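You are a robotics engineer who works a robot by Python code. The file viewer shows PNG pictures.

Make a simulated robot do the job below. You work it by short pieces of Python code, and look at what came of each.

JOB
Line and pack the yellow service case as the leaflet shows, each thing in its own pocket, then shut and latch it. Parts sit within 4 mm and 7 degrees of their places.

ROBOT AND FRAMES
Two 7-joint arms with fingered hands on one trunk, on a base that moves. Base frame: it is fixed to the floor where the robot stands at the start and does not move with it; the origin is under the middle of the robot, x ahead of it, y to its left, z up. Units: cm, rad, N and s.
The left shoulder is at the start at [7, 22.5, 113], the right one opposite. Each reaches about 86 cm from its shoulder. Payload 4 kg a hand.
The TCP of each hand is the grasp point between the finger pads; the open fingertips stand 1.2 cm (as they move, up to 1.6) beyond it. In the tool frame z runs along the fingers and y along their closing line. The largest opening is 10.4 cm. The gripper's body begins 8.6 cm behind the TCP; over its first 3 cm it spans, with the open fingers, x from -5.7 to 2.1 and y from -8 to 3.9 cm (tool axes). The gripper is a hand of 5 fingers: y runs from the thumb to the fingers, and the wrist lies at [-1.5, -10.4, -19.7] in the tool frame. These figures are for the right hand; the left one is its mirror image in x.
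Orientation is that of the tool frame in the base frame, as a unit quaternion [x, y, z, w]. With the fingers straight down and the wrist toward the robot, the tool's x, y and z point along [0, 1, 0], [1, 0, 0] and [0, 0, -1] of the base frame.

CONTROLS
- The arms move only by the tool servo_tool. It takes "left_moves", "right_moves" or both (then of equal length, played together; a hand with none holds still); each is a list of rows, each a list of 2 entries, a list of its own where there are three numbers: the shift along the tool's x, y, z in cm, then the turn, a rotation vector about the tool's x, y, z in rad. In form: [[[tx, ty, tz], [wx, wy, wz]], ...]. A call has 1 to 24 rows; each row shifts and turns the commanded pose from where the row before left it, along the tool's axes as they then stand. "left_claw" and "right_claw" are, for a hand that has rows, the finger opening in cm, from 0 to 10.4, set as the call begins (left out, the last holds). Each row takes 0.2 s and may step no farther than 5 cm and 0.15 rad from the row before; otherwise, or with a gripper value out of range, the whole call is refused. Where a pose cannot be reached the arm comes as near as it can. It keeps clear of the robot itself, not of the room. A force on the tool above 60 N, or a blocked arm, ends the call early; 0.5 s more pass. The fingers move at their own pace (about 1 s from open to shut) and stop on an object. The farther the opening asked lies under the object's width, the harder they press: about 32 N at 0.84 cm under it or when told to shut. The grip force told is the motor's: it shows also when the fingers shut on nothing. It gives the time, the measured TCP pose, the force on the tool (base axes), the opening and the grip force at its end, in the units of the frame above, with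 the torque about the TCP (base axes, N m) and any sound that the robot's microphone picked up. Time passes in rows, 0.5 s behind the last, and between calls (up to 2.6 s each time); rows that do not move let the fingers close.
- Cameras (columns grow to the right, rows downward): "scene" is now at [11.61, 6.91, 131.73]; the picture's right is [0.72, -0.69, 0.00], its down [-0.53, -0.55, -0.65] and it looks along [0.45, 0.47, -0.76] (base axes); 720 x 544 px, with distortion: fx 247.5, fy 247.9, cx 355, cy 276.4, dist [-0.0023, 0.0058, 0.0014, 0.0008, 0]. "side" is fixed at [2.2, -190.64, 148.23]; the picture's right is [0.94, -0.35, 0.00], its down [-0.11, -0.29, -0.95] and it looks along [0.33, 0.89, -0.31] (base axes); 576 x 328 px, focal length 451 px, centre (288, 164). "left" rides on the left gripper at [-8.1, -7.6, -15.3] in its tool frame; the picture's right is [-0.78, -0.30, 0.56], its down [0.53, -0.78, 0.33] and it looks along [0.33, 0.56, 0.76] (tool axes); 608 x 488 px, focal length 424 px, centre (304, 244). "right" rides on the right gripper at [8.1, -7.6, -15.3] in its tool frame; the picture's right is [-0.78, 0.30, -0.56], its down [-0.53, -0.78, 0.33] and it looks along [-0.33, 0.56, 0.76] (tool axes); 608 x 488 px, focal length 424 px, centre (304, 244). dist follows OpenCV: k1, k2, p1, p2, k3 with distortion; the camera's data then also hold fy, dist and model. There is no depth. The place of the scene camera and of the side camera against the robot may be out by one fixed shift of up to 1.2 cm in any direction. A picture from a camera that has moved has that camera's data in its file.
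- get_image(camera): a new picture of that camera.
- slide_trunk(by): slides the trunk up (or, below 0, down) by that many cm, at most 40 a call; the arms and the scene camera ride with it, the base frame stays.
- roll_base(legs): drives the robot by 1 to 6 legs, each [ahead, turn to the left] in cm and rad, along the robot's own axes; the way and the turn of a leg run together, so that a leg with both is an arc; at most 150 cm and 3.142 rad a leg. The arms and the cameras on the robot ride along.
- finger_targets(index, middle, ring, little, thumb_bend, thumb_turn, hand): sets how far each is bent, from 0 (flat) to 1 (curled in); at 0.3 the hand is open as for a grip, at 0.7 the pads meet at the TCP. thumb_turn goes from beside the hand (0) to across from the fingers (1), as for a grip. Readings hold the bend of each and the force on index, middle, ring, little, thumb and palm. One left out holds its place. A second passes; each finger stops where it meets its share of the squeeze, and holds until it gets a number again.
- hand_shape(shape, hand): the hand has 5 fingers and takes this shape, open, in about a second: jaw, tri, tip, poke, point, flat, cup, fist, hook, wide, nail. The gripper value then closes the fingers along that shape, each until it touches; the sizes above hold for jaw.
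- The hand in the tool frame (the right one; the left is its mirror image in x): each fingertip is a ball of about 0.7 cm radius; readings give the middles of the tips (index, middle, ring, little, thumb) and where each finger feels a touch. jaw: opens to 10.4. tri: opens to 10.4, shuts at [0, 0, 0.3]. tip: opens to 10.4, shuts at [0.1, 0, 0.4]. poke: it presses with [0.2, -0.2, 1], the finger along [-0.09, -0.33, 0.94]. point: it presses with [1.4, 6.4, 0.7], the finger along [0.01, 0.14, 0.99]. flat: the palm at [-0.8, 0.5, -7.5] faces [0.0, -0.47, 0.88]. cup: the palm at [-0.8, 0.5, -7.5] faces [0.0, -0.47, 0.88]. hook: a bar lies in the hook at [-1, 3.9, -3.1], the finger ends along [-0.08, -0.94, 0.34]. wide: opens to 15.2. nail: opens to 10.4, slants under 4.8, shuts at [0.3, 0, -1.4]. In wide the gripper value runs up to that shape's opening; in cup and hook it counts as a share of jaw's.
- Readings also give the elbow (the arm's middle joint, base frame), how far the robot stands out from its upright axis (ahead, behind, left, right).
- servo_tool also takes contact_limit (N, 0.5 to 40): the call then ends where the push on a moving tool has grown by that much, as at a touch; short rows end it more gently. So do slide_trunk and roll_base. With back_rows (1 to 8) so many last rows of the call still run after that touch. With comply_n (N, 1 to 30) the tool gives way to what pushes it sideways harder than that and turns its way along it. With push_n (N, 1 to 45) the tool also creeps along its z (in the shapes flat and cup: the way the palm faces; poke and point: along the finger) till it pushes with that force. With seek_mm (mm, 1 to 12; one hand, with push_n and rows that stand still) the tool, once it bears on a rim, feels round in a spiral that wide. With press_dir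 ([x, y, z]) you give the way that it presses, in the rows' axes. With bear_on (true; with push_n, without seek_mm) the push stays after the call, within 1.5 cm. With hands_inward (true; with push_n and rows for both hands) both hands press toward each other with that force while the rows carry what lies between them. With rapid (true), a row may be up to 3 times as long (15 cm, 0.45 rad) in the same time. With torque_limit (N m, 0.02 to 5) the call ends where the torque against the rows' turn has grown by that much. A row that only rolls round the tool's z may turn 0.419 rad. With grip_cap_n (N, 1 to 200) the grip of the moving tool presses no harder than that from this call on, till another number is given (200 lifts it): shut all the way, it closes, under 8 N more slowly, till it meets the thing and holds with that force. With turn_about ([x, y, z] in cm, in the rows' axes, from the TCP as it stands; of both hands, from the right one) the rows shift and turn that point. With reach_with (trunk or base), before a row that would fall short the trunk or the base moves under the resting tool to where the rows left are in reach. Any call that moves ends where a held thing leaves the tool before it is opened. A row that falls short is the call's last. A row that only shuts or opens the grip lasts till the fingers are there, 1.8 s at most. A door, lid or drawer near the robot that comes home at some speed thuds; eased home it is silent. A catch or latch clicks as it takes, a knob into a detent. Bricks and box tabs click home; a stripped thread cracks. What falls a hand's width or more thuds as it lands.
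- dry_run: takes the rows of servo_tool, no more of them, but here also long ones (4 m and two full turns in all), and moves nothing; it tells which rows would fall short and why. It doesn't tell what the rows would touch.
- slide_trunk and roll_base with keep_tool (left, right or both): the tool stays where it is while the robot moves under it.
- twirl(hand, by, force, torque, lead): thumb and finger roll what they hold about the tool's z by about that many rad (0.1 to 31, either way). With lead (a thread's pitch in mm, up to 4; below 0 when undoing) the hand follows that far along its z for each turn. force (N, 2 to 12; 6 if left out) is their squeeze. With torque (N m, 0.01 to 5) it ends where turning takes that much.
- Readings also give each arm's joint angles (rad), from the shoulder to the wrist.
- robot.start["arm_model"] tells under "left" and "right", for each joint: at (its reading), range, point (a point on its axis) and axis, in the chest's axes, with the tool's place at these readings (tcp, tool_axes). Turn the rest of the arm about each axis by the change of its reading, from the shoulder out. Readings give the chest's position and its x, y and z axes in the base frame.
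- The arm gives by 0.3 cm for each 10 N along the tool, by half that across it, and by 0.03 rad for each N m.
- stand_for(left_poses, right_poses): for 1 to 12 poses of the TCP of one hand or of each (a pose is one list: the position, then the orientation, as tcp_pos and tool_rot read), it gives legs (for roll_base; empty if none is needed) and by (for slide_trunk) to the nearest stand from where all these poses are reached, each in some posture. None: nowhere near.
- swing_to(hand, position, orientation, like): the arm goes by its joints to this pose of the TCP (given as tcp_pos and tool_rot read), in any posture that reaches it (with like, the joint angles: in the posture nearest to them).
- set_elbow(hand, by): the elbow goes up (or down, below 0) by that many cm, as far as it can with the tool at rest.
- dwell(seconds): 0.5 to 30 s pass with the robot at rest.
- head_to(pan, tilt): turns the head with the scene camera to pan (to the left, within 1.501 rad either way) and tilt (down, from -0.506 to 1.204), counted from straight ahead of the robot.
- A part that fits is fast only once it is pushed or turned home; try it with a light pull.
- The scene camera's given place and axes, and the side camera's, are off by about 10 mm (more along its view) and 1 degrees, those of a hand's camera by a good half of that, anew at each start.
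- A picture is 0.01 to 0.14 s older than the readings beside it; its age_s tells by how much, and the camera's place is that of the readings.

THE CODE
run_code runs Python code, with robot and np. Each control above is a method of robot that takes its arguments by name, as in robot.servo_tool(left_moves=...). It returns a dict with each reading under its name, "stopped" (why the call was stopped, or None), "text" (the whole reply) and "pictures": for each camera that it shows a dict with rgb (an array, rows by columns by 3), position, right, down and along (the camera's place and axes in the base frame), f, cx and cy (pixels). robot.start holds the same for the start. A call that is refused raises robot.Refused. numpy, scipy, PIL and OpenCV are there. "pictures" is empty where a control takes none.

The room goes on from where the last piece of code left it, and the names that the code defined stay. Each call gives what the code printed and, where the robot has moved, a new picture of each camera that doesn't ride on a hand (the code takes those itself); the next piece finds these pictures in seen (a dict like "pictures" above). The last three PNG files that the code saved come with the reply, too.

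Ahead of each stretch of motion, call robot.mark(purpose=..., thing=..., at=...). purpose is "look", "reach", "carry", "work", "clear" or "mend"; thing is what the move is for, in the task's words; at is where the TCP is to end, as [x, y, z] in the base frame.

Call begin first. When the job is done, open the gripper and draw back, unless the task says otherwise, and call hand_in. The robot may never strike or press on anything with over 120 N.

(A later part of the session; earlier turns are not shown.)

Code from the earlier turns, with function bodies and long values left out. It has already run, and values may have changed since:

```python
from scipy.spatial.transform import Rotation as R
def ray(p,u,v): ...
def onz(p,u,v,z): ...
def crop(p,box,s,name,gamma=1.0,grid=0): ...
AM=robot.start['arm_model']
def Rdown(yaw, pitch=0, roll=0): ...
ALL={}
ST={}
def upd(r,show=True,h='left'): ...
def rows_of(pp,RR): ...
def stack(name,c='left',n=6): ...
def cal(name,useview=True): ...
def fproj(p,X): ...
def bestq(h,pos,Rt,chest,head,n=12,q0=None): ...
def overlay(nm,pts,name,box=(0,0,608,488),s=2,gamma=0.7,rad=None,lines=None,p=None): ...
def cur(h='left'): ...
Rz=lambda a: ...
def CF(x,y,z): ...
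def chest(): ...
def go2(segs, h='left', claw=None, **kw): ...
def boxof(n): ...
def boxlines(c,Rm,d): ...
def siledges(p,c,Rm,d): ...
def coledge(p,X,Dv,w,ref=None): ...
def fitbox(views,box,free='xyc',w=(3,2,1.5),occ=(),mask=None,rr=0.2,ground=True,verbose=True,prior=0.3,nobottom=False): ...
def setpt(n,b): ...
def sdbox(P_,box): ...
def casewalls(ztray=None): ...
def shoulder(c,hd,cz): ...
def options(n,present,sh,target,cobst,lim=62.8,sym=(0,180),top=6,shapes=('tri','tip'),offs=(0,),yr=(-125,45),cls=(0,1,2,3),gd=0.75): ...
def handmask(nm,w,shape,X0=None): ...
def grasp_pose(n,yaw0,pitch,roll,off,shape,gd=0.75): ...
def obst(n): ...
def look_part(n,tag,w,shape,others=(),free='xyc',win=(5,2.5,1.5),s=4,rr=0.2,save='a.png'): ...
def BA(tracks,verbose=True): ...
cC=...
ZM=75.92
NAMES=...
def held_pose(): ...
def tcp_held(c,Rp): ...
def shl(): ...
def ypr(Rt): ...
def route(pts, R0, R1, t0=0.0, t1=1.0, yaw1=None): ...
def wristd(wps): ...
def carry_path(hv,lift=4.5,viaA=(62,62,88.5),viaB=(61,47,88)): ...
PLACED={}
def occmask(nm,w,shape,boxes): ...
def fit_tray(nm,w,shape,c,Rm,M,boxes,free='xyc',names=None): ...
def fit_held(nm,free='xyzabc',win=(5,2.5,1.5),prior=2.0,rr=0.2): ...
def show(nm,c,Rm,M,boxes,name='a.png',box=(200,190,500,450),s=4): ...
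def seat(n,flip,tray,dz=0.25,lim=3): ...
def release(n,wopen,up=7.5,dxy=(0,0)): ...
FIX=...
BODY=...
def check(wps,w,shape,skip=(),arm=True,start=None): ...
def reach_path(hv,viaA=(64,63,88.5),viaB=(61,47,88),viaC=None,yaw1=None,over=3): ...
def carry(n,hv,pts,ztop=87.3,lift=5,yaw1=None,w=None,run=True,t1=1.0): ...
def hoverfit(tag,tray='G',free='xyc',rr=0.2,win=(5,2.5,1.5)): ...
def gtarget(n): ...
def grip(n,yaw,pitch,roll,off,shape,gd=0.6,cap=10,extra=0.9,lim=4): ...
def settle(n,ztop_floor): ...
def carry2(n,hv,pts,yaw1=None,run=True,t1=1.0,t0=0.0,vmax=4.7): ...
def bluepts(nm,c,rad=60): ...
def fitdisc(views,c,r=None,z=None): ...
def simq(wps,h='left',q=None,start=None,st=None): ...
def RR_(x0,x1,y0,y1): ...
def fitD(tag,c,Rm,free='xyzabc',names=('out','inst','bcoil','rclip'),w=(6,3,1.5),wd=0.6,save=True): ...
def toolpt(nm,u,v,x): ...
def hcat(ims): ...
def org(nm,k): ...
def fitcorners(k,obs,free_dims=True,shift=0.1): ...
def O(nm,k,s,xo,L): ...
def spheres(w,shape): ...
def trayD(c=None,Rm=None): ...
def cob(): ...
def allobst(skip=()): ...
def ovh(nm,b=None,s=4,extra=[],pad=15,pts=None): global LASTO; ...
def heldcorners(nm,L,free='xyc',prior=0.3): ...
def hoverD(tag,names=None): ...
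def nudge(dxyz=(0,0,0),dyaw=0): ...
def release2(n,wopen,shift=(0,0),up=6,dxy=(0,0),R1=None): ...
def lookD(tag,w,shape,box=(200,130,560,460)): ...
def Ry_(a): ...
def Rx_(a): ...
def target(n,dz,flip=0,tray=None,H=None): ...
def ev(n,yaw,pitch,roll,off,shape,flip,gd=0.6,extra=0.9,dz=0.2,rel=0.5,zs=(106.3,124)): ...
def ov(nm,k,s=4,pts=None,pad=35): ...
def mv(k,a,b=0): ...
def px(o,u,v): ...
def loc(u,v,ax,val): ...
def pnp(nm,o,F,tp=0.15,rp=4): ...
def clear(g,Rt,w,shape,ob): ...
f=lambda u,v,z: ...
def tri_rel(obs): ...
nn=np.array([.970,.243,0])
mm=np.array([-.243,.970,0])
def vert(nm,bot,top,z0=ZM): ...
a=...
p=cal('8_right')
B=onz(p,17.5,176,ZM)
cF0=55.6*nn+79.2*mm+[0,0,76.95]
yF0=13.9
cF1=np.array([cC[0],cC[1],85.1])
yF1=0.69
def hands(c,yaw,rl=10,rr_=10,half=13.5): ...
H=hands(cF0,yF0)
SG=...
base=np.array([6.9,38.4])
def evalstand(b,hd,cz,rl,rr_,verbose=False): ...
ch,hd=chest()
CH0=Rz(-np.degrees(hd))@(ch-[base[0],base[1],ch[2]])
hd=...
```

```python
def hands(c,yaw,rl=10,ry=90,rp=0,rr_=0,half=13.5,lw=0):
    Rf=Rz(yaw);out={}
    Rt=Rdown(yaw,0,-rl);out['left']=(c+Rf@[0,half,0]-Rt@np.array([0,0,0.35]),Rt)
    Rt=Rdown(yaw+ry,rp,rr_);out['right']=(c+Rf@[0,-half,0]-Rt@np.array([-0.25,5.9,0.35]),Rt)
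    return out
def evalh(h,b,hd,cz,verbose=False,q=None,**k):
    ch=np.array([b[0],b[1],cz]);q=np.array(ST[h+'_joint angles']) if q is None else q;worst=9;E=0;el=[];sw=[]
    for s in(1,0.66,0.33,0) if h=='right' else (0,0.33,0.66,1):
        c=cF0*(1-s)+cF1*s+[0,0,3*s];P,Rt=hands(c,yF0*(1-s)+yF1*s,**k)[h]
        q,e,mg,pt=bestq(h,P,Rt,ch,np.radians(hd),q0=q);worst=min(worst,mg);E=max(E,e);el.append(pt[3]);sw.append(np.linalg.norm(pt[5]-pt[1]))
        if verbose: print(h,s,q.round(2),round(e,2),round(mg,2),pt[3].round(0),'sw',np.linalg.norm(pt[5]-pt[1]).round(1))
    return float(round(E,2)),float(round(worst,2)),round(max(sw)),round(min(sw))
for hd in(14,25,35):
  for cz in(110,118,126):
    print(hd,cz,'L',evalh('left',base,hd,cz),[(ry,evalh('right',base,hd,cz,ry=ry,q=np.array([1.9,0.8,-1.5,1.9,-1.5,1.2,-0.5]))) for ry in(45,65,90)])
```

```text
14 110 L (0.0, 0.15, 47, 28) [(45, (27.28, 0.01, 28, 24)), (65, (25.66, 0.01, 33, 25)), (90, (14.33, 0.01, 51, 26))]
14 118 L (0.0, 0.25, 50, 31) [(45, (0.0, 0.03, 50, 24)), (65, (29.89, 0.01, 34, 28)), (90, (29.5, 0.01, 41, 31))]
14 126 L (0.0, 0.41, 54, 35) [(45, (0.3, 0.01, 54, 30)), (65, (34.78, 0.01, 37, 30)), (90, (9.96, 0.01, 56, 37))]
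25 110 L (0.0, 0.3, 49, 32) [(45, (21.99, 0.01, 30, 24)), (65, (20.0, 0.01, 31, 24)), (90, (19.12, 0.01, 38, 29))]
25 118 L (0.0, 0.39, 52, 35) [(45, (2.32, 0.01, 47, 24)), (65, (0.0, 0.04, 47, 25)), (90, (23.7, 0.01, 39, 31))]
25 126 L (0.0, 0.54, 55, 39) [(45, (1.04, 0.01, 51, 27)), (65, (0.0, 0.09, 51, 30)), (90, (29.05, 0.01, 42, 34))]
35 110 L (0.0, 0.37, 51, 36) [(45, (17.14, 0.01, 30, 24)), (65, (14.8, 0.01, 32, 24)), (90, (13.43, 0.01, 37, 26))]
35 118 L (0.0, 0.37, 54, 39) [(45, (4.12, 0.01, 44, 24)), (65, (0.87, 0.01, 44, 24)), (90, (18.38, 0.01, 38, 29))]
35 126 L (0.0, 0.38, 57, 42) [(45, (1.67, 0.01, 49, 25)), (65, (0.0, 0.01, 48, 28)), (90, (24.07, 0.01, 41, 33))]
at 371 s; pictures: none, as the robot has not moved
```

```python
import time
rng=np.random.default_rng(0)
def sols(h,P,Rt,ch,hd,n=10):
    rg=np.array(AM[h]['range']);out=[]
    for i in range(n):
        q0=rg[:,0]+(rg[:,1]-rg[:,0])*rng.uniform(.15,.85,7)
        q,e,mg,pt=bestq(h,P,Rt,ch,np.radians(hd),q0=q0)
        if e<0.2 and not any(np.abs(q-o[0]).max()<0.4 for o in out): out.append((q,mg,pt[3]))
    return sorted(out,key=lambda o:-o[1])
t=time.time()
for hd,cz in((14,114),(14,124),(25,114),(25,124)):
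  for ry in(45,90):
    for nmx,c,y in(('pick',cF0,yF0),('place',cF1,yF1)):
        P,Rt=hands(c,y,ry=ry)['right'];ss=sols('right',P,Rt,np.r_[base,cz],hd,8)
        print(hd,cz,ry,nmx,[(o[0].round(1).tolist(),round(float(o[1]),2),o[2].round(0).tolist()) for o in ss[:3]])
print(time.time()-t)
```

```text
14 114 45 pick [([0.9, -0.2, -1.6, 1.5, 0.4, -1.3, 1.0], 0.17, [41.0, 33.0, 95.0]), ([1.2, -0.3, -1.8, 1.5, -2.6, 1.2, -1.9], 0.14, [45.0, 35.0, 102.0])]
14 114 45 place [([1.9, -0.2, 2.2, 2.4, -1.1, -1.5, -2.8], 0.16, [49.0, 29.0, 123.0]), ([2.0, -0.1, 2.3, 2.4, 2.0, 1.4, 0.3], 0.16, [48.0, 27.0, 127.0]), ([0.3, 1.9, -0.9, 2.4, 1.3, -0.3, 0.2], 0.16, [25.0, -13.0, 123.0])]
14 114 90 pick [([1.1, -0.1, -1.6, 1.4, 1.2, -0.9, -0.1], 0.29, [46.0, 31.0, 99.0]), ([1.8, -0.4, -2.4, 1.4, -0.8, 0.2, 2.7], 0.01, [45.0, 39.0, 118.0])]
14 114 90 place [([0.6, 1.6, -0.9, 1.9, -1.0, 1.0, 1.9], 0.61, [29.0, -13.0, 114.0]), ([0.0, 1.6, -0.3, 1.9, -1.0, 1.0, 1.8], 0.61, [29.0, -13.0, 115.0]), ([-0.3, 1.4, 0.1, 1.9, -1.2, 1.2, 2.0], 0.61, [27.0, -13.0, 108.0])]
14 124 45 pick [([0.7, -0.2, -1.6, 1.3, 0.2, -1.1, 0.9], 0.18, [36.0, 32.0, 99.0]), ([1.1, -0.3, -2.0, 1.3, -2.7, 1.0, -1.8], 0.1, [42.0, 36.0, 108.0])]
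14 124 45 place [([0.1, 1.7, -0.9, 2.2, -2.5, 0.3, -2.6], 0.32, [28.0, -14.0, 125.0]), ([1.1, 1.6, -1.9, 2.2, 0.8, -0.3, 0.4], 0.32, [26.0, -14.0, 124.0]), ([0.7, 1.6, -1.5, 2.2, 0.8, -0.3, 0.4], 0.32, [27.0, -14.0, 124.0])]
14 124 90 pick [([0.9, -0.2, -1.6, 1.1, 1.1, -0.8, -0.3], 0.24, [42.0, 31.0, 104.0]), ([0.7, -0.2, -1.3, 1.1, -2.3, 0.9, 2.7], 0.21, [37.0, 31.0, 100.0])]
14 124 90 place [([0.5, 1.4, -1.0, 1.8, -1.1, 0.9, 1.7], 0.74, [31.0, -12.0, 119.0]), ([-0.1, 1.2, -0.2, 1.8, 1.8, -1.1, -1.3], 0.74, [27.0, -12.0, 113.0]), ([1.2, 1.5, -1.8, 1.8, 2.2, -0.8, -1.5], 0.69, [32.0, -12.0, 122.0])]
25 114 45 pick [([0.9, -0.0, -1.5, 1.7, 0.3, -1.4, 1.1], 0.35, [45.0, 35.0, 94.0]), ([1.3, -0.1, -1.9, 1.7, -2.5, 1.2, -1.6], 0.29, [49.0, 39.0, 106.0])]
25 114 45 place [([0.4, 2.2, -1.3, 2.4, -2.4, 0.0, -2.5], 0.11, [28.0, -8.0, 130.0]), ([0.4, 2.2, -1.3, 2.4, 2.2, 0.0, -0.8], 0.11, [29.0, -7.0, 131.0]), ([0.9, 2.1, -1.6, 2.4, 1.5, -0.3, -0.1], 0.11, [23.0, -11.0, 124.0])]
25 114 90 pick [([1.1, 0.1, -1.6, 1.5, 1.1, -0.9, 0.1], 0.52, [51.0, 32.0, 100.0]), ([1.6, -0.0, -2.2, 1.5, -1.8, 0.3, -2.7], 0.28, [51.0, 37.0, 115.0]), ([0.5, -0.1, -0.9, 1.5, -2.5, 1.4, 2.7], 0.25, [37.0, 33.0, 87.0])]
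25 114 90 place [([1.3, 1.9, -1.7, 2.0, 2.2, -1.0, -1.4], 0.53, [29.0, -12.0, 116.0]), ([1.1, 1.9, -1.5, 2.0, -0.9, 0.9, 1.7], 0.53, [29.0, -11.0, 118.0]), ([0.5, 1.9, -1.1, 2.0, -0.6, 0.8, 1.5], 0.53, [32.0, -9.0, 124.0])]
25 124 45 pick [([0.7, -0.0, -1.6, 1.5, 0.2, -1.2, 1.1], 0.35, [41.0, 34.0, 100.0]), ([1.2, -0.2, -2.1, 1.5, -2.7, 1.0, -1.5], 0.2, [47.0, 40.0, 111.0]), ([0.1, -0.3, -0.8, 1.5, 2.9, 1.1, -2.9], 0.01, [22.0, 33.0, 93.0])]
25 124 45 place [([1.1, 1.9, -2.0, 2.2, -2.5, 0.2, -2.6], 0.28, [28.0, -12.0, 127.0]), ([0.0, 1.9, -1.2, 2.2, 2.2, 0.3, -0.9], 0.28, [37.0, -8.0, 133.0]), ([1.0, 1.9, -1.9, 2.2, 0.4, -0.2, 0.8], 0.28, [30.0, -11.0, 128.0])]
25 124 90 pick [([0.7, 0.1, -1.3, 1.3, 0.9, -0.9, -0.3], 0.45, [43.0, 31.0, 100.0]), ([1.4, -0.1, -2.3, 1.3, -1.9, 0.2, -2.7], 0.26, [50.0, 39.0, 117.0])]
25 124 90 place [([1.1, 1.7, -1.8, 1.8, -0.8, 0.7, 1.5], 0.67, [34.0, -10.0, 125.0]), ([0.4, 1.7, -1.2, 1.8, -0.6, 0.6, 1.3], 0.67, [36.0, -9.0, 128.0]), ([-0.1, 1.8, -0.8, 1.8, -0.4, 0.6, 1.1], 0.67, [38.0, -8.0, 130.0])]
19.689423322677612
at 371 s; pictures: none, as the robot has not moved
```

```python
print(spheres(10.4,'jaw').round(2)[:10]);print(spheres(8,'tip').round(2))
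print(BODY)
print({k:v for k,v in ST.items() if k!='text'})
```

```text
[[-0.1   5.9   0.38  0.7 ]
 [-0.15  5.9   0.01  0.71]
 [-0.2   5.9  -0.36  0.73]
 [-0.25  5.9  -0.73  0.75]
 [-0.3   5.9  -1.1   0.76]
 [-0.4   5.72 -1.65  0.8 ]
 [-0.5   5.55 -2.2   0.84]
 [-0.6   5.38 -2.75  0.88]
 [-0.7   5.2  -3.3   0.92]
 [-0.7   4.6  -4.35  0.97]]
[[-0.1   4.7   0.38  0.7 ]
 [-0.15  4.76  0.01  0.71]
 [-0.2   4.83 -0.36  0.73]
 [-0.25  4.89 -0.73  0.75]
 [-0.3   4.95 -1.1   0.76]
 [-0.4   5.02 -1.65  0.8 ]
 [-0.5   5.08 -2.2   0.84]
 [-0.6   5.14 -2.75  0.88]
 [-0.7   5.2  -3.3   0.92]
 [-0.7   4.6  -4.35  0.97]
 [-0.7   4.   -5.4   1.01]
 [-0.7   3.4  -6.45  1.06]
 [-0.7   2.8  -7.5   1.1 ]
 [ 0.95 -0.4  -6.    0.7 ]
 [ 0.95 -0.38 -5.42  0.72]
 [ 0.95 -0.35 -4.85  0.75]
 [ 0.95 -0.32 -4.28  0.78]
 [ 0.95 -0.3  -3.7   0.8 ]
 [ 0.97  0.25 -3.58  0.84]
 [ 1.    0.8  -3.45  0.88]
 [ 1.03  1.35 -3.32  0.91]
 [ 1.05  1.9  -3.2   0.95]
 [ 1.08  2.12 -4.23  0.99]
 [ 1.1   2.35 -5.25  1.02]
 [ 1.12  2.58 -6.28  1.06]
 [ 1.15  2.8  -7.3   1.1 ]
 [ 2.5  -0.4  -6.    0.7 ]
 [ 2.5  -0.38 -5.42  0.72]
 [ 2.5  -0.35 -4.85  0.75]
 [ 2.5  -0.32 -4.28  0.78]
 [ 2.5  -0.3  -3.7   0.8 ]
 [ 2.52  0.25 -3.58  0.84]
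 [ 2.55  0.8  -3.45  0.88]
 [ 2.58  1.35 -3.32  0.91]
 [ 2.6   1.9  -3.2   0.95]
 [ 2.62  2.12 -4.23  0.99]
 [ 2.65  2.35 -5.25  1.02]
 [ 2.68  2.58 -6.28  1.06]
 [ 2.7   2.8  -7.3   1.1 ]
 [ 3.66 -0.7  -6.8   0.7 ]
 [ 3.72 -0.62 -6.38  0.72]
 [ 3.78 -0.55 -5.95  0.75]
 [ 3.84 -0.48 -5.52  0.78]
 [ 3.9  -0.4  -5.1   0.8 ]
 [ 4.03  0.05 -5.02  0.84]
 [ 4.15  0.5  -4.95  0.88]
 [ 4.28  0.95 -4.88  0.91]
 [ 4.4   1.4  -4.8   0.95]
 [ 4.48  1.6  -5.68  0.99]
 [ 4.55  1.8  -6.55  1.02]
 [ 4.62  2.   -7.43  1.06]
 [ 4.7   2.2  -8.3   1.1 ]
 [ 0.   -4.75  0.3   0.78]
 [ 0.   -4.85 -0.24  0.82]
 [ 0.   -4.96 -0.78  0.85]
 [ 0.   -5.06 -1.31  0.88]
 [ 0.   -5.16 -1.85  0.92]
 [ 0.   -5.05 -2.76  1.06]
 [ 0.   -4.93 -3.68  1.21]
 [ 0.   -4.82 -4.59  1.36]
 [ 0.   -4.7  -5.5   1.5 ]
 [ 0.12 -4.9  -6.38  1.68]
 [ 0.25 -5.1  -7.25  1.85]
 [ 0.38 -5.3  -8.12  2.03]
 [ 0.5  -5.5  -9.    2.2 ]]
[[ -8.5  -8.3 -16.3   2.4]
 [ -5.5  -8.  -15.5   1.5]
 [ -2.5  -7.5 -15.    1.5]
 [  0.    1.5  -9.5   2.4]
 [  3.3   1.5  -9.5   2.4]
 [  0.   -1.5 -11.    2.6]
 [  3.   -1.5 -11.    2.6]
 [  1.5  -5.  -13.    3.5]
 [  1.5  -7.5 -16.    3.7]
 [  1.5 -10.4 -19.7   4.2]]
{'stopped': "stopped in row 6 (left hand): the force on the tool changed by as much as was asked; the commanded pose now lies on the row's line, as far along as the tool got", 'time_s': 371.2, 'left_tcp_pos': [46.1, 21.23, 82.69], 'left_tool_rot': [1.0, 0.005, 0.027, 0.0], 'left_contact_force': [-0.6, -2.1, 0.6], 'left_ft_torque': [0.01, 0.0, 0.02], 'left_gripper_width': 0.17, 'left_finger_force': 0.0, 'left_shape': 'tip', 'left_bend': [0.67, 0.93, 0.95, 0.96, 0.69, 1.0], 'left_finger forces': [0.0, 0.0, 0.0, 0.0, 1.9, 0.1], 'left_fingertips': [[-0.13, 0.93, 0.46], [0.94, -0.35, -4.67], [2.54, -0.77, -5.64], [3.62, -0.82, -6.21],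 [-0.01, -0.83, 0.34]], 'left_joint angles': [1.449, 0.784, -1.581, 2.225, 1.107, -0.981, 0.492], 'left_elbow': [56.35, 61.08, 103.59], 'right_tcp_pos': [18.34, -13.5, 97.1], 'right_tool_rot': [0.997, -0.077, -0.003, -0.003], 'right_contact_force': [0.0, -0.4, -1.0], 'right_ft_torque': [-0.02, 0.0, 0.03], 'right_gripper_width': 4.39, 'right_finger_force': 0.2, 'right_shape': 'jaw', 'right_bend': [0.52, 0.52, 0.53, 0.53, 0.54, 1.0], 'right_finger forces': [0.0, 0.1, 0.0, 0.1, 0.1, 0.1], 'right_fingertips': [[0.58, 3.04, 0.42], [-1.19, 3.0, 0.41], [-2.82, 3.0, 0.0], [-4.29, 3.19, -1.23], [0.04, -3.09, 0.33]], 'right_joint angles': [2.716, 1.367, -2.354, 2.403, -1.754, 2.0, -1.122], 'right_elbow': [-9.95, -14.83, 113.4], 'trunk travel left (down, up)': [-56.0, 38.0], 'robot x, y, heading': [6.9, 38.39, -0.528], 'stands out': [48.6, 27.0, 50.7, 61.8], 'chest position': [6.94, 38.3, 106.49], 'chest axes': [[0.8672, -0.4979, -0.0001], [0.4979, 0.8672, 0.0003], [-0.0001, -0.0003, 1.0]], 'head pan, tilt': [0.6, 0.848], "left joints allow a turn about the tool's z of": [3.491, -2.269], 'right hand out of reach, approached as far as the arm can': "row 9 (row 9: the arm would meet the robot's body; short by 2.0 cm and 0.087 rad)", "right joints allow a turn about the tool's z of": [1.222, -1.396], 'right_touch': [[0.67, 0.33, 0.58], [-0.98, 0.04, 0.4], [-2.65, -0.15, 0.01], [-4.21, -0.17, -1.27], [-0.12, -0.44, 0.41]], 'left_mean force': [-0.09, -0.28, -0.06], 'right_mean force': [0.17, -0.07, 0.22], 'left_touch': [None, None, None, None, [-0.33, -1.63, 0.58]], 'stopped in row 15 (left hand)': "the force on the tool changed by as much as was asked; the commanded pose now lies on the row's line, as far along as the tool got", 'stopped in row 7 (left hand)': "the force on the tool changed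 by as much as was asked; the commanded pose now lies on the row's line, as far along as the tool got", 'stopped in row 6 (left hand)': "the force on the tool changed by as much as was asked; the commanded pose now lies on the row's line, as far along as the tool got", 'stopped in row 12 (left hand)': "the force on the tool changed by as much as was asked; the commanded pose now lies on the row's line, as far along as the tool got", 'stopped in row 9 (left hand)': "the force on the tool changed by as much as was asked; the commanded pose now lies on the row's line, as far along as the tool got"}
at 371 s; pictures: none, as the robot has not moved
```

```python
p,Rt=cur('left')
tg=np.array([49.5,26.5,91.0])
wps=[(p+[0,-0.25,0.7],Rt),(p+[0.2,0,3],Rt),(tg,Rt)]
robot.mark(purpose="clear",thing=NAMES['bprobe'],at=tg.tolist())
r=go2([(wps[:1],0.5,0.1),(wps[1:],2.8,0.1)])
stack('100','left');crop(ALL['100_left'],(280,150,608,488),4,'a.png',0.55)
```

```text
t 373.1 stop None | pos [49.66, 26.69, 91.21] F [0.3, -0.1, -0.8] w 0.16 g 0.0
   err [0.16 0.15 0.19] [-0.02 -0.07  0.05] ff [0.1, 0.0, 0.0, 0.1, 0.1, 0.1] T [-0.02, 0.03, 0.0]
at 373 s; pictures: scene, side, a.png
```

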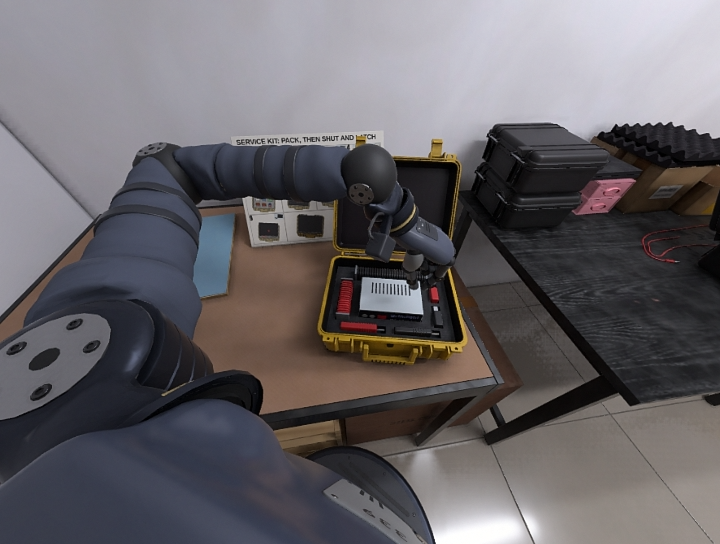

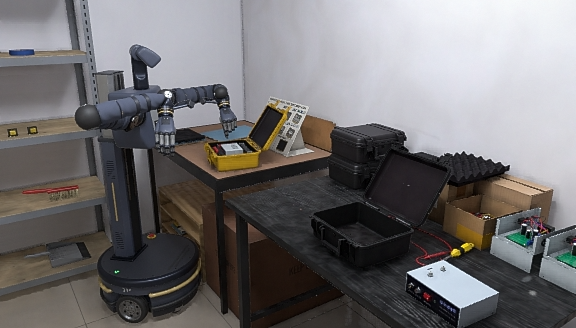

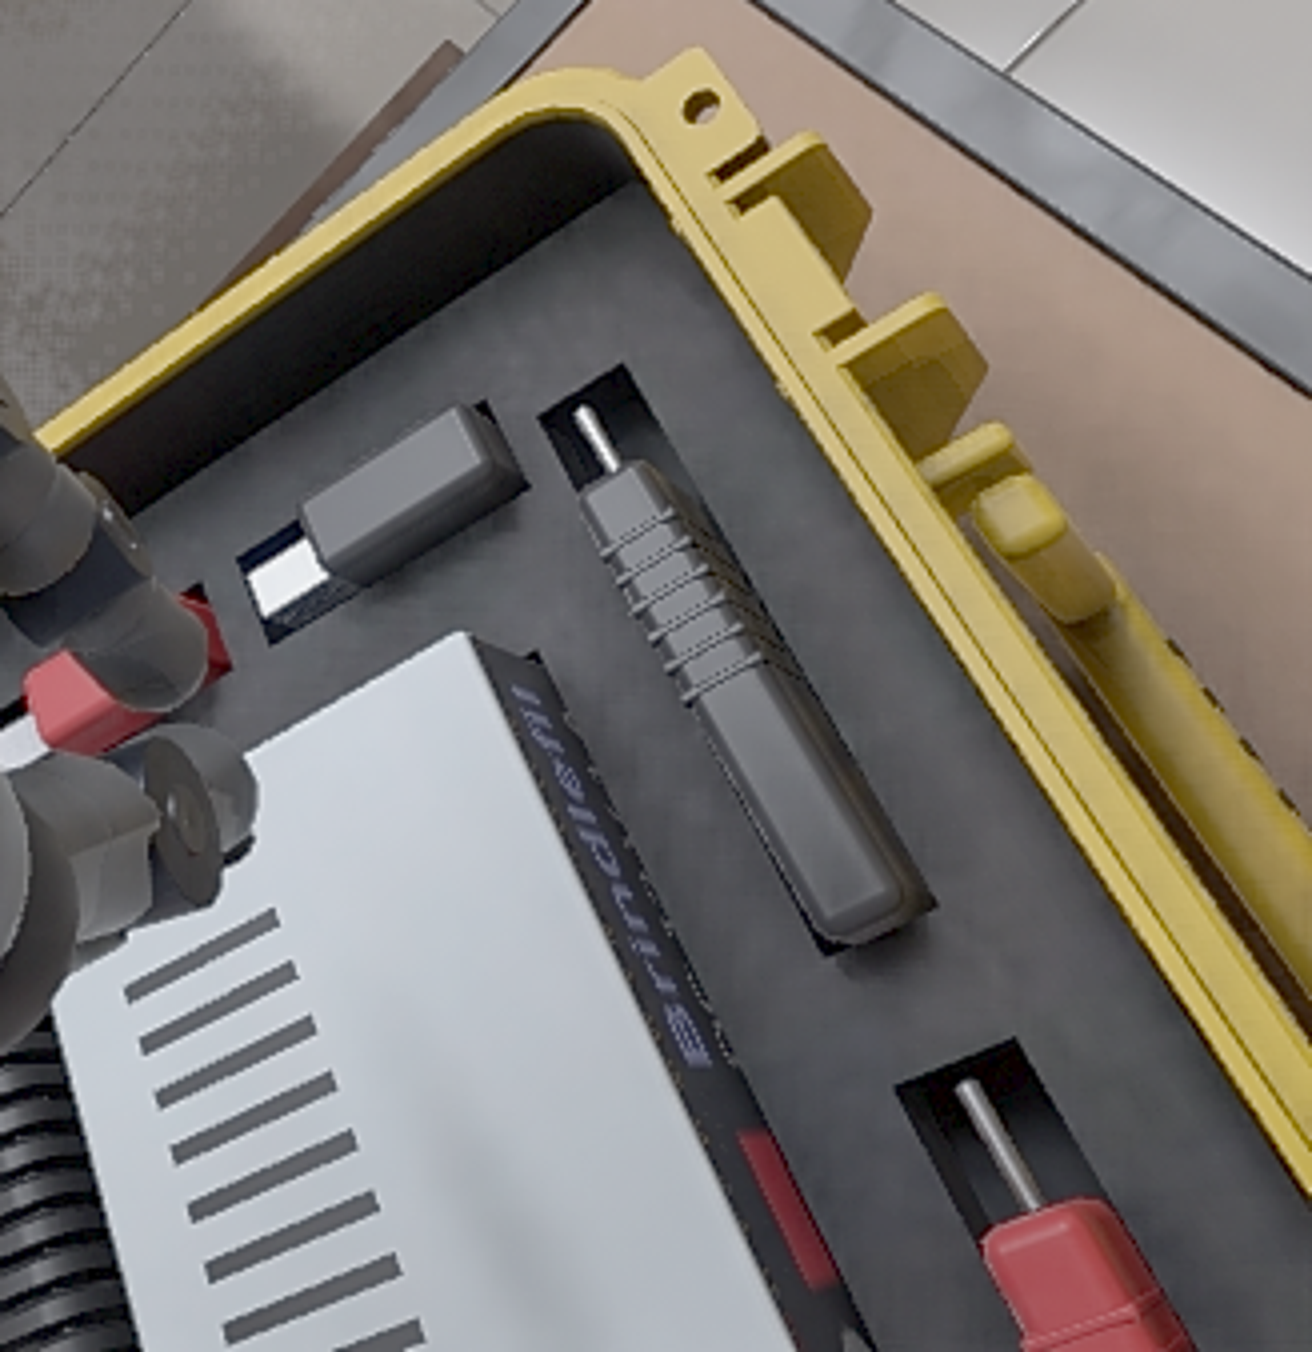

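```python
lc=FIX['leaflet'][0]
L=[]
for k in ALL:
    pc=cal(k);dep=(lc-pc['position'])@pc['along']
    if dep>5:
        u=fproj(pc,lc)[0];H_,W_=pc['rgb'].shape[:2]
        if 30<u[0]<W_-30 and 30<u[1]<H_-30 and 'side' not in k: L.append((round(pc['f']/dep,1),k,u.round()))
print(sorted(L,key=lambda a:-a[0])[:8])
import os;print(sorted(os.listdir('.')))
```

```text
[(np.float64(10.4), '29_left', array([71., 96.])), (np.float64(9.6), '36_left', array([79., 31.])), (np.float64(9.6), '52_left', array([ 36., 183.])), (np.float64(9.6), '94_left', array([71., 44.])), (np.float64(9.5), '4_left', array([441., 190.])), (np.float64(9.3), '51_left', array([ 60., 167.])), (np.float64(9.3), '66_left', array([ 89., 203.])), (np.float64(9.2), '56_left', array([ 49., 165.]))]
['.link', '.mark', '.new', '.shown', 'a.png', 'b.png', 'c.png', 'l.png', 'now.json', 'pics', 'printed.txt', 'r.png', 's.png', 't.png']
at 373 s; pictures: none, as the robot has not moved
```

```python
print(sorted(L,key=lambda a:-a[0])[8:24])
crop(ALL['4_left'],(200,0,608,420),3,'a.png',0.9)
```

```text
[(np.float64(9.2), '71_left', array([ 30., 122.])), (np.float64(9.1), '65_left', array([ 80., 188.])), (np.float64(9.0), '19_left', array([ 46., 124.])), (np.float64(8.9), '64_left', array([ 98., 194.])), (np.float64(8.8), '70_left', array([ 56., 135.])), (np.float64(8.7), '25_left', array([ 53., 190.])), (np.float64(8.7), '72_left', array([ 79., 148.])), (np.float64(8.6), '62_left', array([84., 33.])), (np.float64(8.5), '21_left', array([103., 144.])), (np.float64(7.6), '5_right', array([287.,  31.])), (np.float64(7.5), '88_left', array([ 75., 152.])), (np.float64(7.4), '87_left', array([ 63., 139.])), (np.float64(7.2), '3_left', array([332.,  37.])), (np.float64(7.2), '86_left', array([ 87., 147.])), (np.float64(6.1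), '0_left', array([249.,  55.])), (np.float64(3.5), '1_scene', array([644., 279.]))]
at 373 s; pictures: a.png
```

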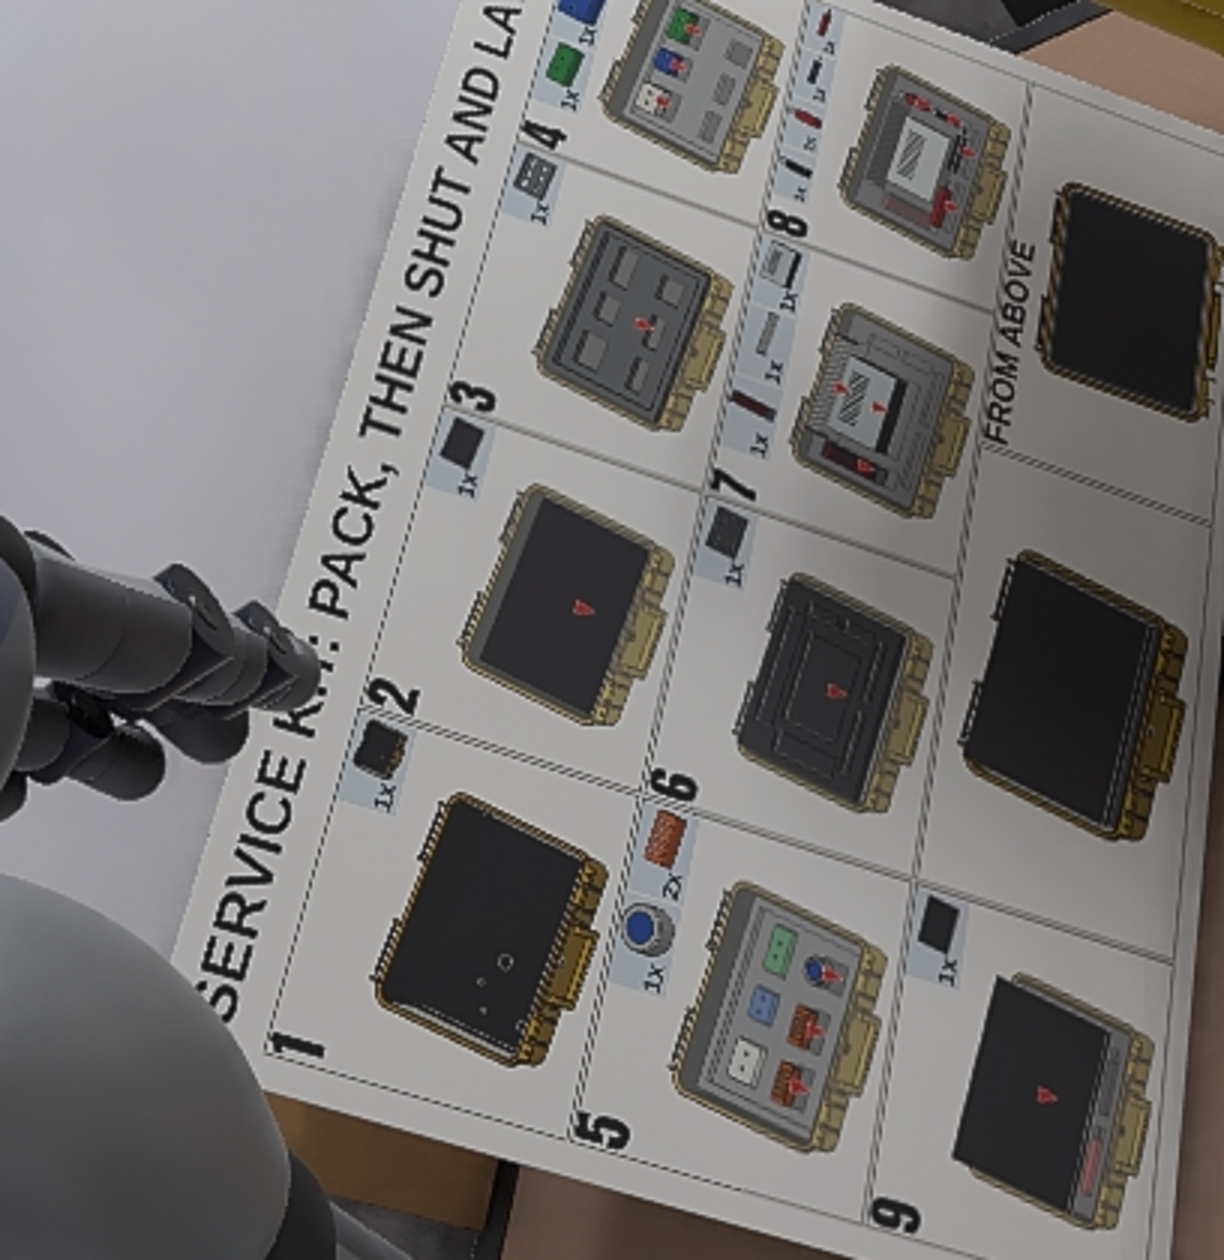

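```python
def emu(h,wps,hd,cz,b=None,start=None,quiet=False):
    ch,h0=chest();b0=ch[:2];b=b0 if b is None else np.array(b)
    Rr=Rz(np.degrees(h0)-hd)
    T=lambda p,Rm:(np.r_[b0,ch[2]]+Rr@(np.array(p)-np.r_[b,cz]),Rr@Rm)
    ps=[cur(h)]+[T(*w) for w in wps]
    rows=rows_of([a[0] for a in ps],[a[1] for a in ps])
    t=robot.dry_run(**{h+'_moves':rows})['text']
    print(h,hd,cz,t.split('\n')[0][:600]);return 'every row' in t
def after(h,hd,cz):
    ch,h0=chest();Rr=Rz(hd-np.degrees(h0));p,Rm=cur(h);return np.r_[ch[:2],cz]+Rr@(p-ch),Rr@Rm
def carrypath(): return [(cF0+[0,0,5],yF0),(cF0,yF0),(cF0+[0,0,2],yF0),(cF0*.7+cF1*.3+[0,0,2],10),(cF0*.45+cF1*.55+[0,0,6],6),(cF1+[0,0,2],yF1),(cF1,yF1)]
for hd,cz in((14,116),(14,122),(18,120)):
    a=after('left',hd,cz);print(a[0],ypr(a[1]),after('right',hd,cz)[0])
    emu('left',[hands(c,y)['left'] for c,y in carrypath()],hd,cz)
    a=after('right',hd,cz)
    pre=[(np.array([50,12,105.]),Rdown(0)),(np.array([46,30,98.]),Rdown(70))]
    emu('right',pre+[hands(c,y)['right'] for c,y in carrypath()],hd,cz)
```

```text
[ 45.85  59.5  100.7 ] [-45.77   0.04   3.16] [ 51.02   8.69 106.51]
left 14 116 every row is in reach
right 14 116 right hand would fall short: row 1, 2, 3, 4, 5, 6, 7, 8, 9 (row 1: joint 4 at its end (1 is at the shoulder); short by 1.5 cm and 0.349 rad; another posture of the arm reaches the last pose; with reach_with the robot looks for a place from which the rows are in reach)
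[ 45.85  59.5  106.7 ] [-45.77   0.04   3.16] [ 51.02   8.69 112.51]
left 14 122 every row is in reach
right 14 122 right hand would fall short: row 1, 2, 3, 4, 5, 6, 8, 9 (row 1: joint 4 at its end (1 is at the shoulder); short by 5.2 cm and 0.576 rad; another posture of the arm reaches the last pose; with reach_with the robot looks for a place from which the rows are in reach)
[ 44.27  62.16 104.7 ] [-41.77   0.04   3.16] [ 52.98  11.83 110.51]
left 18 120 every row is in reach
right 18 120 right hand would fall short: row 1, 2, 3, 4, 5, 6, 7, 8, 9 (row 1: joint 4 at its end (1 is at the shoulder); short by 4.1 cm and 0.576 rad; another posture of the arm reaches the last pose; with reach_with the robot looks for a place from which the rows are in reach)
at 373 s; pictures: scene, side
```

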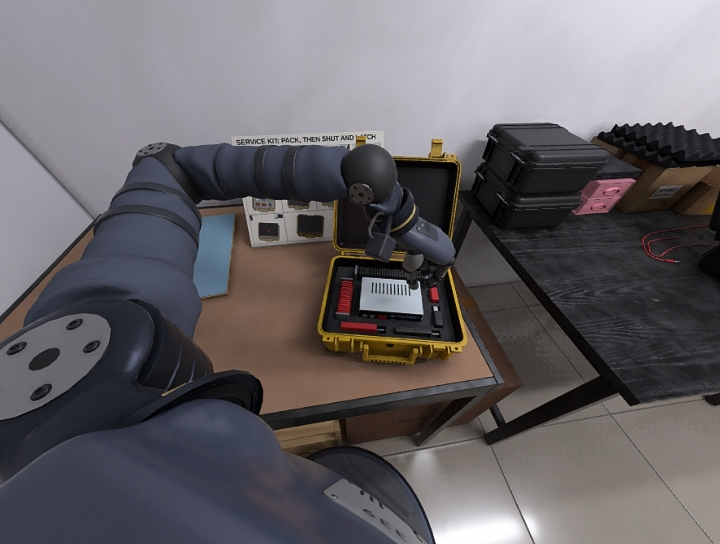

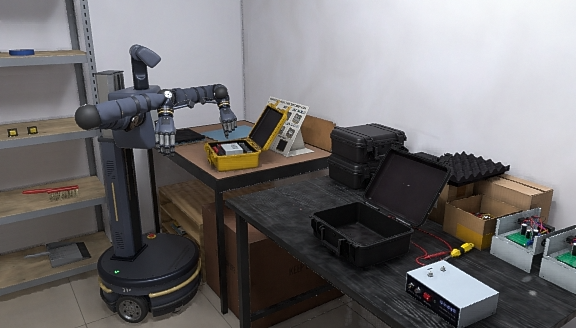

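```python
for hd,cz in((14,116),(14,122),(20,120)):
  for ry in (90,75):
    pre=[(np.array([55,2,cz-20.]),Rdown(-10)),(np.array([55,12,cz-23.]),Rdown(60)),(np.array([50,40,93.]),Rdown(ry+5))]
    emu('right',pre+[hands(c,y,ry=ry)['right'] for c,y in carrypath()],hd,cz)
# stand_for on the real poses
Ls=[list(hands(c,y)['left'][0])+list(R.from_matrix(hands(c,y)['left'][1]).as_quat()) for c,y in carrypath()]
Rs=[list(hands(c,y)['right'][0])+list(R.from_matrix(hands(c,y)['right'][1]).as_quat()) for c,y in carrypath()]
print(robot.stand_for(left_poses=[[float(v) for v in a] for a in Ls],right_poses=[[float(v) for v in a] for a in Rs]))
```

```text
right 14 116 right hand would fall short: row 2, 3, 4, 5, 6, 7, 8, 9, 10 (row 2: joint 7 at its end (1 is at the shoulder); short by 4.5 cm and 0.524 rad; another posture of the arm reaches the last pose; with reach_with the robot looks for a place from which the rows are in reach)
right 14 116 right hand would fall short: row 2, 3, 4, 5, 6, 7, 8 (row 2: joint 7 at its end (1 is at the shoulder); short by 4.5 cm and 0.524 rad; another posture of the arm reaches the last pose; with reach_with the robot looks for a place from which the rows are in reach)
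right 14 122 right hand would fall short: row 2, 3, 4, 5, 6, 7, 8, 9 (row 2: joint 7 at its end (1 is at the shoulder); short by 4.5 cm and 0.524 rad; another posture of the arm reaches the last pose; with reach_with the robot looks for a place from which the rows are in reach)
right 14 122 right hand would fall short: row 2, 3, 4, 5, 6, 7, 8 (row 2: joint 7 at its end (1 is at the shoulder); short by 4.5 cm and 0.524 rad; another posture of the arm reaches the last pose; with reach_with the robot looks for a place from which the rows are in reach)
right 20 120 right hand would fall short: row 2, 3, 4, 5, 6, 7, 8 (row 2: joint 7 at its end (1 is at the shoulder); short by 5.1 cm and 0.593 rad; another posture of the arm reaches the last pose; with reach_with the robot looks for a place from which the rows are in reach)
right 20 120 right hand would fall short: row 2, 3, 4, 5, 6, 7, 8 (row 2: joint 7 at its end (1 is at the shoulder); short by 5.1 cm and 0.593 rad; another posture of the arm reaches the last pose; with reach_with the robot looks for a place from which the rows are in reach)
{'stopped': None, 'text': 'legs: [[-7.5, 0.0], [0.0, 1.047]]\nby: 0.0', 'legs': [[-7.5, 0.0], [0.0, 1.047]], 'by': 0.0, 'pictures': {}}
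at 373 s; pictures: scene, side
```

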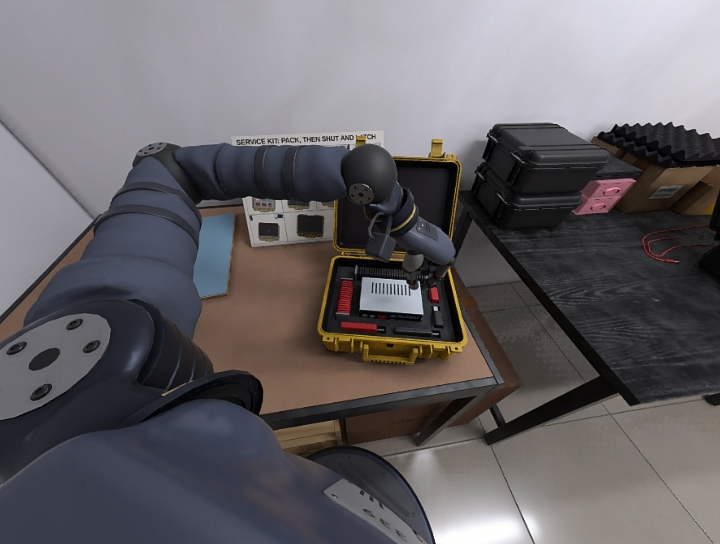

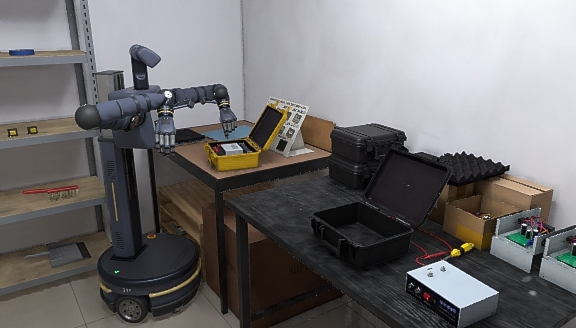

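```python
def emustand(hd,cz,b=None,hs=('left','right'),path=None,**k):
    ch,h0=chest();b0=ch[:2];b=b0 if b is None else np.array(b)
    Rr=Rz(np.degrees(h0)-hd)
    T=lambda p,Rm:[float(v) for v in list(np.r_[b0,ch[2]]+Rr@(np.array(p)-np.r_[b,cz]))+list(R.from_matrix(Rr@Rm).as_quat())]
    a={h+'_poses':[T(*hands(c,y,**k)[h]) for c,y in (path or carrypath())] for h in hs}
    r=robot.stand_for(**a);return r['legs'],r['by']
for hd,cz in((10,116),(14,110),(14,116),(14,122),(20,114),(20,120),(25,116)):
    print(hd,cz,emustand(hd,cz),emustand(hd,cz,ry=70))
```

```text
10 116 ([[-7.5, 0.0], [0.0, 0.262]], -10.0) ([], 0.0)
14 110 ([[0.0, -0.785], [10.61, 0.0], [0.0, 0.785]], 0.0) ([], 10.0)
14 116 ([[-7.5, 0.0], [0.0, 0.262]], -10.0) ([], 0.0)
14 122 ([[-7.5, 0.0], [0.0, 0.262]], -20.0) ([], -10.0)
20 114 ([[-7.5, 0.0]], -20.0) ([], 10.0)
20 120 ([[0.0, -0.785], [10.61, 0.0], [0.0, 0.785]], 0.0) ([], 0.0)
25 116 ([], -20.0) ([], -20.0)
at 373 s; pictures: scene, side
```

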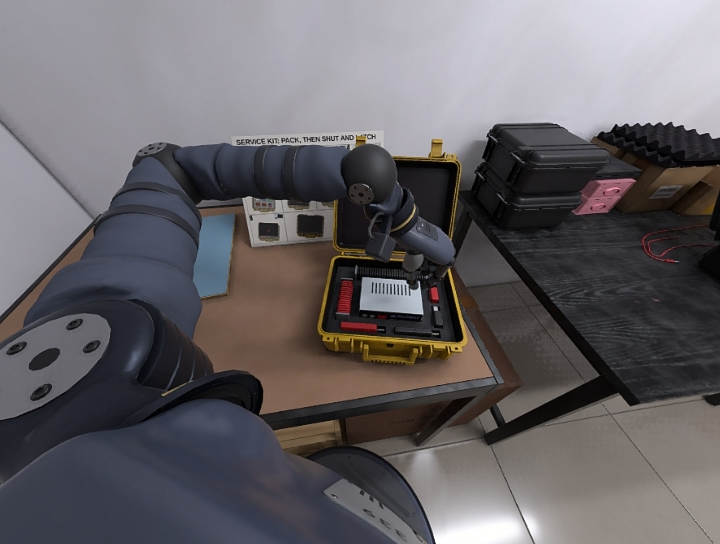

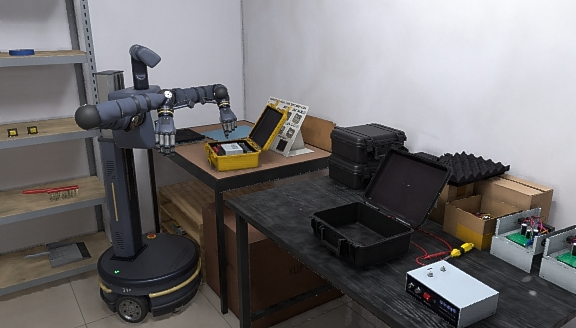

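```python
for hd,cz in((14,116),(20,116)):
  for ry in(90,70):
    out=[]
    for w in carrypath():
        l,by=emustand(hd,cz,hs=('right',),path=[w],ry=ry);out.append('ok' if not l and not by else (l,by))
    print(hd,cz,ry,out)
  print('left',emustand(hd,cz,hs=('left',)))
```

```text
14 116 90 [([[-7.5, 0.0], [0.0, 0.262]], 0.0), ([[0.0, -0.785], [10.61, 0.0], [0.0, 0.785]], -10.0), ([[0.0, -0.785], [10.61, 0.0], [0.0, 0.785]], -10.0), 'ok', 'ok', 'ok', 'ok']
14 116 70 ['ok', 'ok', 'ok', 'ok', 'ok', 'ok', 'ok']
left ([], 0.0)
20 116 90 [([[0.0, -0.785], [10.61, 0.0], [0.0, 0.785]], 0.0), ([[0.0, -0.785], [10.61, 0.0], [0.0, 0.785]], 0.0), ([[0.0, -0.785], [10.61, 0.0], [0.0, 0.785]], 0.0), 'ok', 'ok', 'ok', 'ok']
20 116 70 ['ok', 'ok', 'ok', 'ok', 'ok', 'ok', 'ok']
left ([], 0.0)
at 373 s; pictures: scene, side
```

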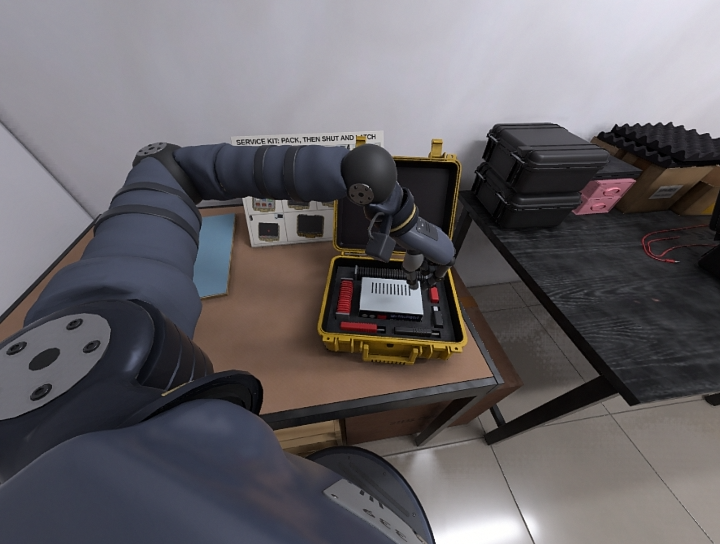

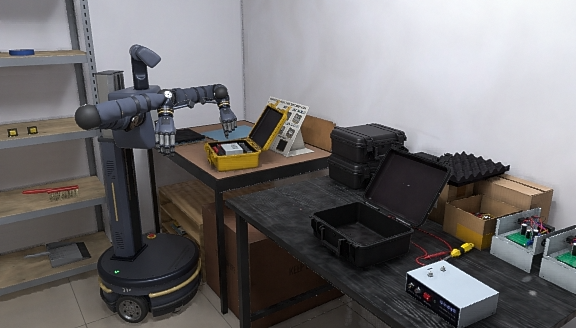

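```python
NAMES['foam']='top foam'
ch,h0=chest();turn=np.radians(16)-h0
a=after('left',16,120);print(turn,a[0])
robot.mark(purpose="reach",thing='top foam',at=hands(cF0,yF0)['left'][0].tolist())
r=upd(robot.slide_trunk(by=120-ch[2]))
r=upd(robot.roll_base(legs=[[0,float(turn)]]))
print(r['robot x, y, heading'],chest(),r['left_elbow'],r['right_elbow'],r['right_tcp_pos'])
stack('101','scene')
```

```text
0.8004454302592459 [ 45.08  60.85 104.7 ]
t 375.3 stop None | pos [49.84, 26.57, 104.57] F [-0.5, 1.2, -0.8] w 0.16 g 0.0
t 378.2 stop None | pos [45.15, 60.86, 104.65] F [0.3, -0.5, 0.1] w 0.16 g 0.1
[6.9, 38.08, 0.281] (array([  7.08,  38.33, 119.82]), np.float64(0.27847822307337544)) [19.59, 92.98, 121.02] [33.02, -10.69, 126.68] [52.04, 10.27, 110.57]
at 378 s; pictures: scene, side
```

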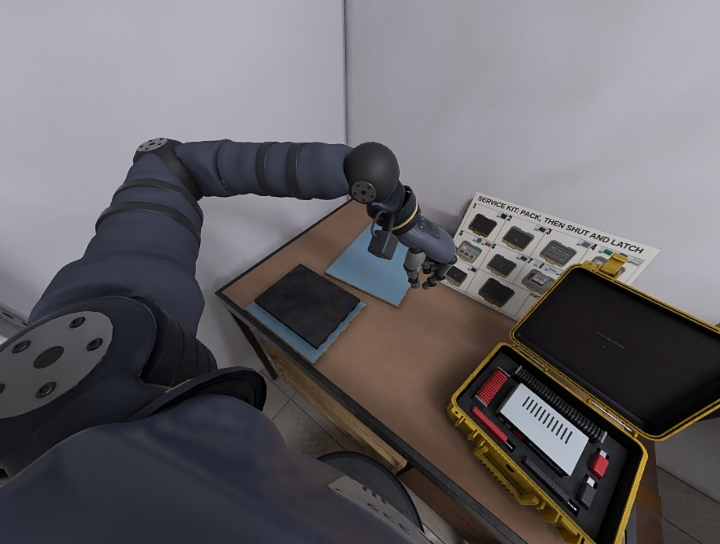

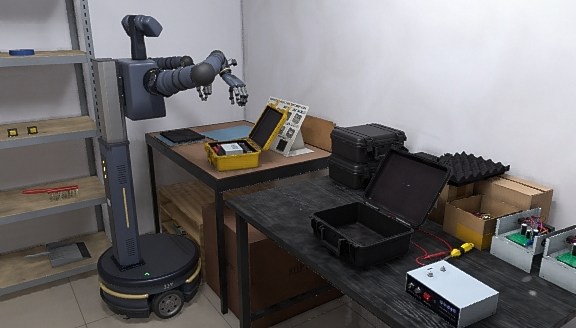

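```python
FD=np.array([19.7,25.6,1.7])
def foambox(c,yaw): return (np.array([c[0],c[1],ZM+FD[2]/2]),Rz(yaw),FD)
rim=[CF(-10.345,-13.5,83.63),CF(10.345,-13.5,83.63),CF(10.345,13.5,83.63),CF(-10.345,13.5,83.63)]
overlay('101_scene',None,'a.png',box=(230,245,390,375),s=8,gamma=0.6,lines=boxlines(*foambox(cF0,yF0)))
overlay('101_scene',None,'b.png',box=(430,320,680,544),s=5,gamma=0.6,lines=[rim]+boxlines(*PLACED['inst']))
stack('101','left');crop(ALL['101_left'],(0,0,608,488),2,'c.png',0.7)
```

```text
Traceback (most recent call last):
  File "code231", line 4, in <module>
    overlay('101_scene',None,'a.png',box=(230,245,390,375),s=8,gamma=0.6,lines=boxlines(*foambox(cF0,yF0)))
                                                                               ~~~~~~~~^^^^^^^^^^^^^^^^^^^
  File "code57", line 11, in boxlines
    K=corners(c,Rm,d);return [K[[0,2,6,4]],K[[1,3,7,5]]]+[K[[i,i+1]] for i in(0,2,4,6)]
                              ~^^^^^^^^^^^
IndexError: index 6 is out of bounds for axis 0 with size 3
at 378 s; pictures: none, as the robot has not moved
```

```python
import types,itertools
used={}
for k,v in list(globals().items()):
    if isinstance(v,types.FunctionType):
        def names(co):
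            s=set(co.co_names)
            for c_ in co.co_consts:
                if hasattr(c_,'co_names'): s|=names(c_)
            return s
        for g_ in names(v.__code__)&{'SG','H','L','f','A','B','X','P','S_','W_','H_','tr','rim','base','a','b','c','t','q','p','G','C','obs','out','pre','Ls','Rs','rng','FD','fc','lc','tg','hv'}: used.setdefault(g_,[]).append(k)
print(used)
```

```text
{'L': ['l2'], 'c': ['loc'], 'SG': ['corners', 'siledges', 'fitbox'], 'p': ['f'], 'rng': ['sols'], 'FD': ['foambox']}
at 378 s; pictures: none, as the robot has not moved
```

```python
SG=np.array(list(itertools.product([-1,1],repeat=3)))
overlay('101_scene',None,'a.png',box=(230,245,390,375),s=8,gamma=0.6,lines=boxlines(*foambox(cF0,yF0)))
overlay('101_scene',None,'b.png',box=(430,320,680,544),s=5,gamma=0.6,lines=[rim]+boxlines(*PLACED['inst']))
```

```text
at 378 s; pictures: a.png, b.png
```

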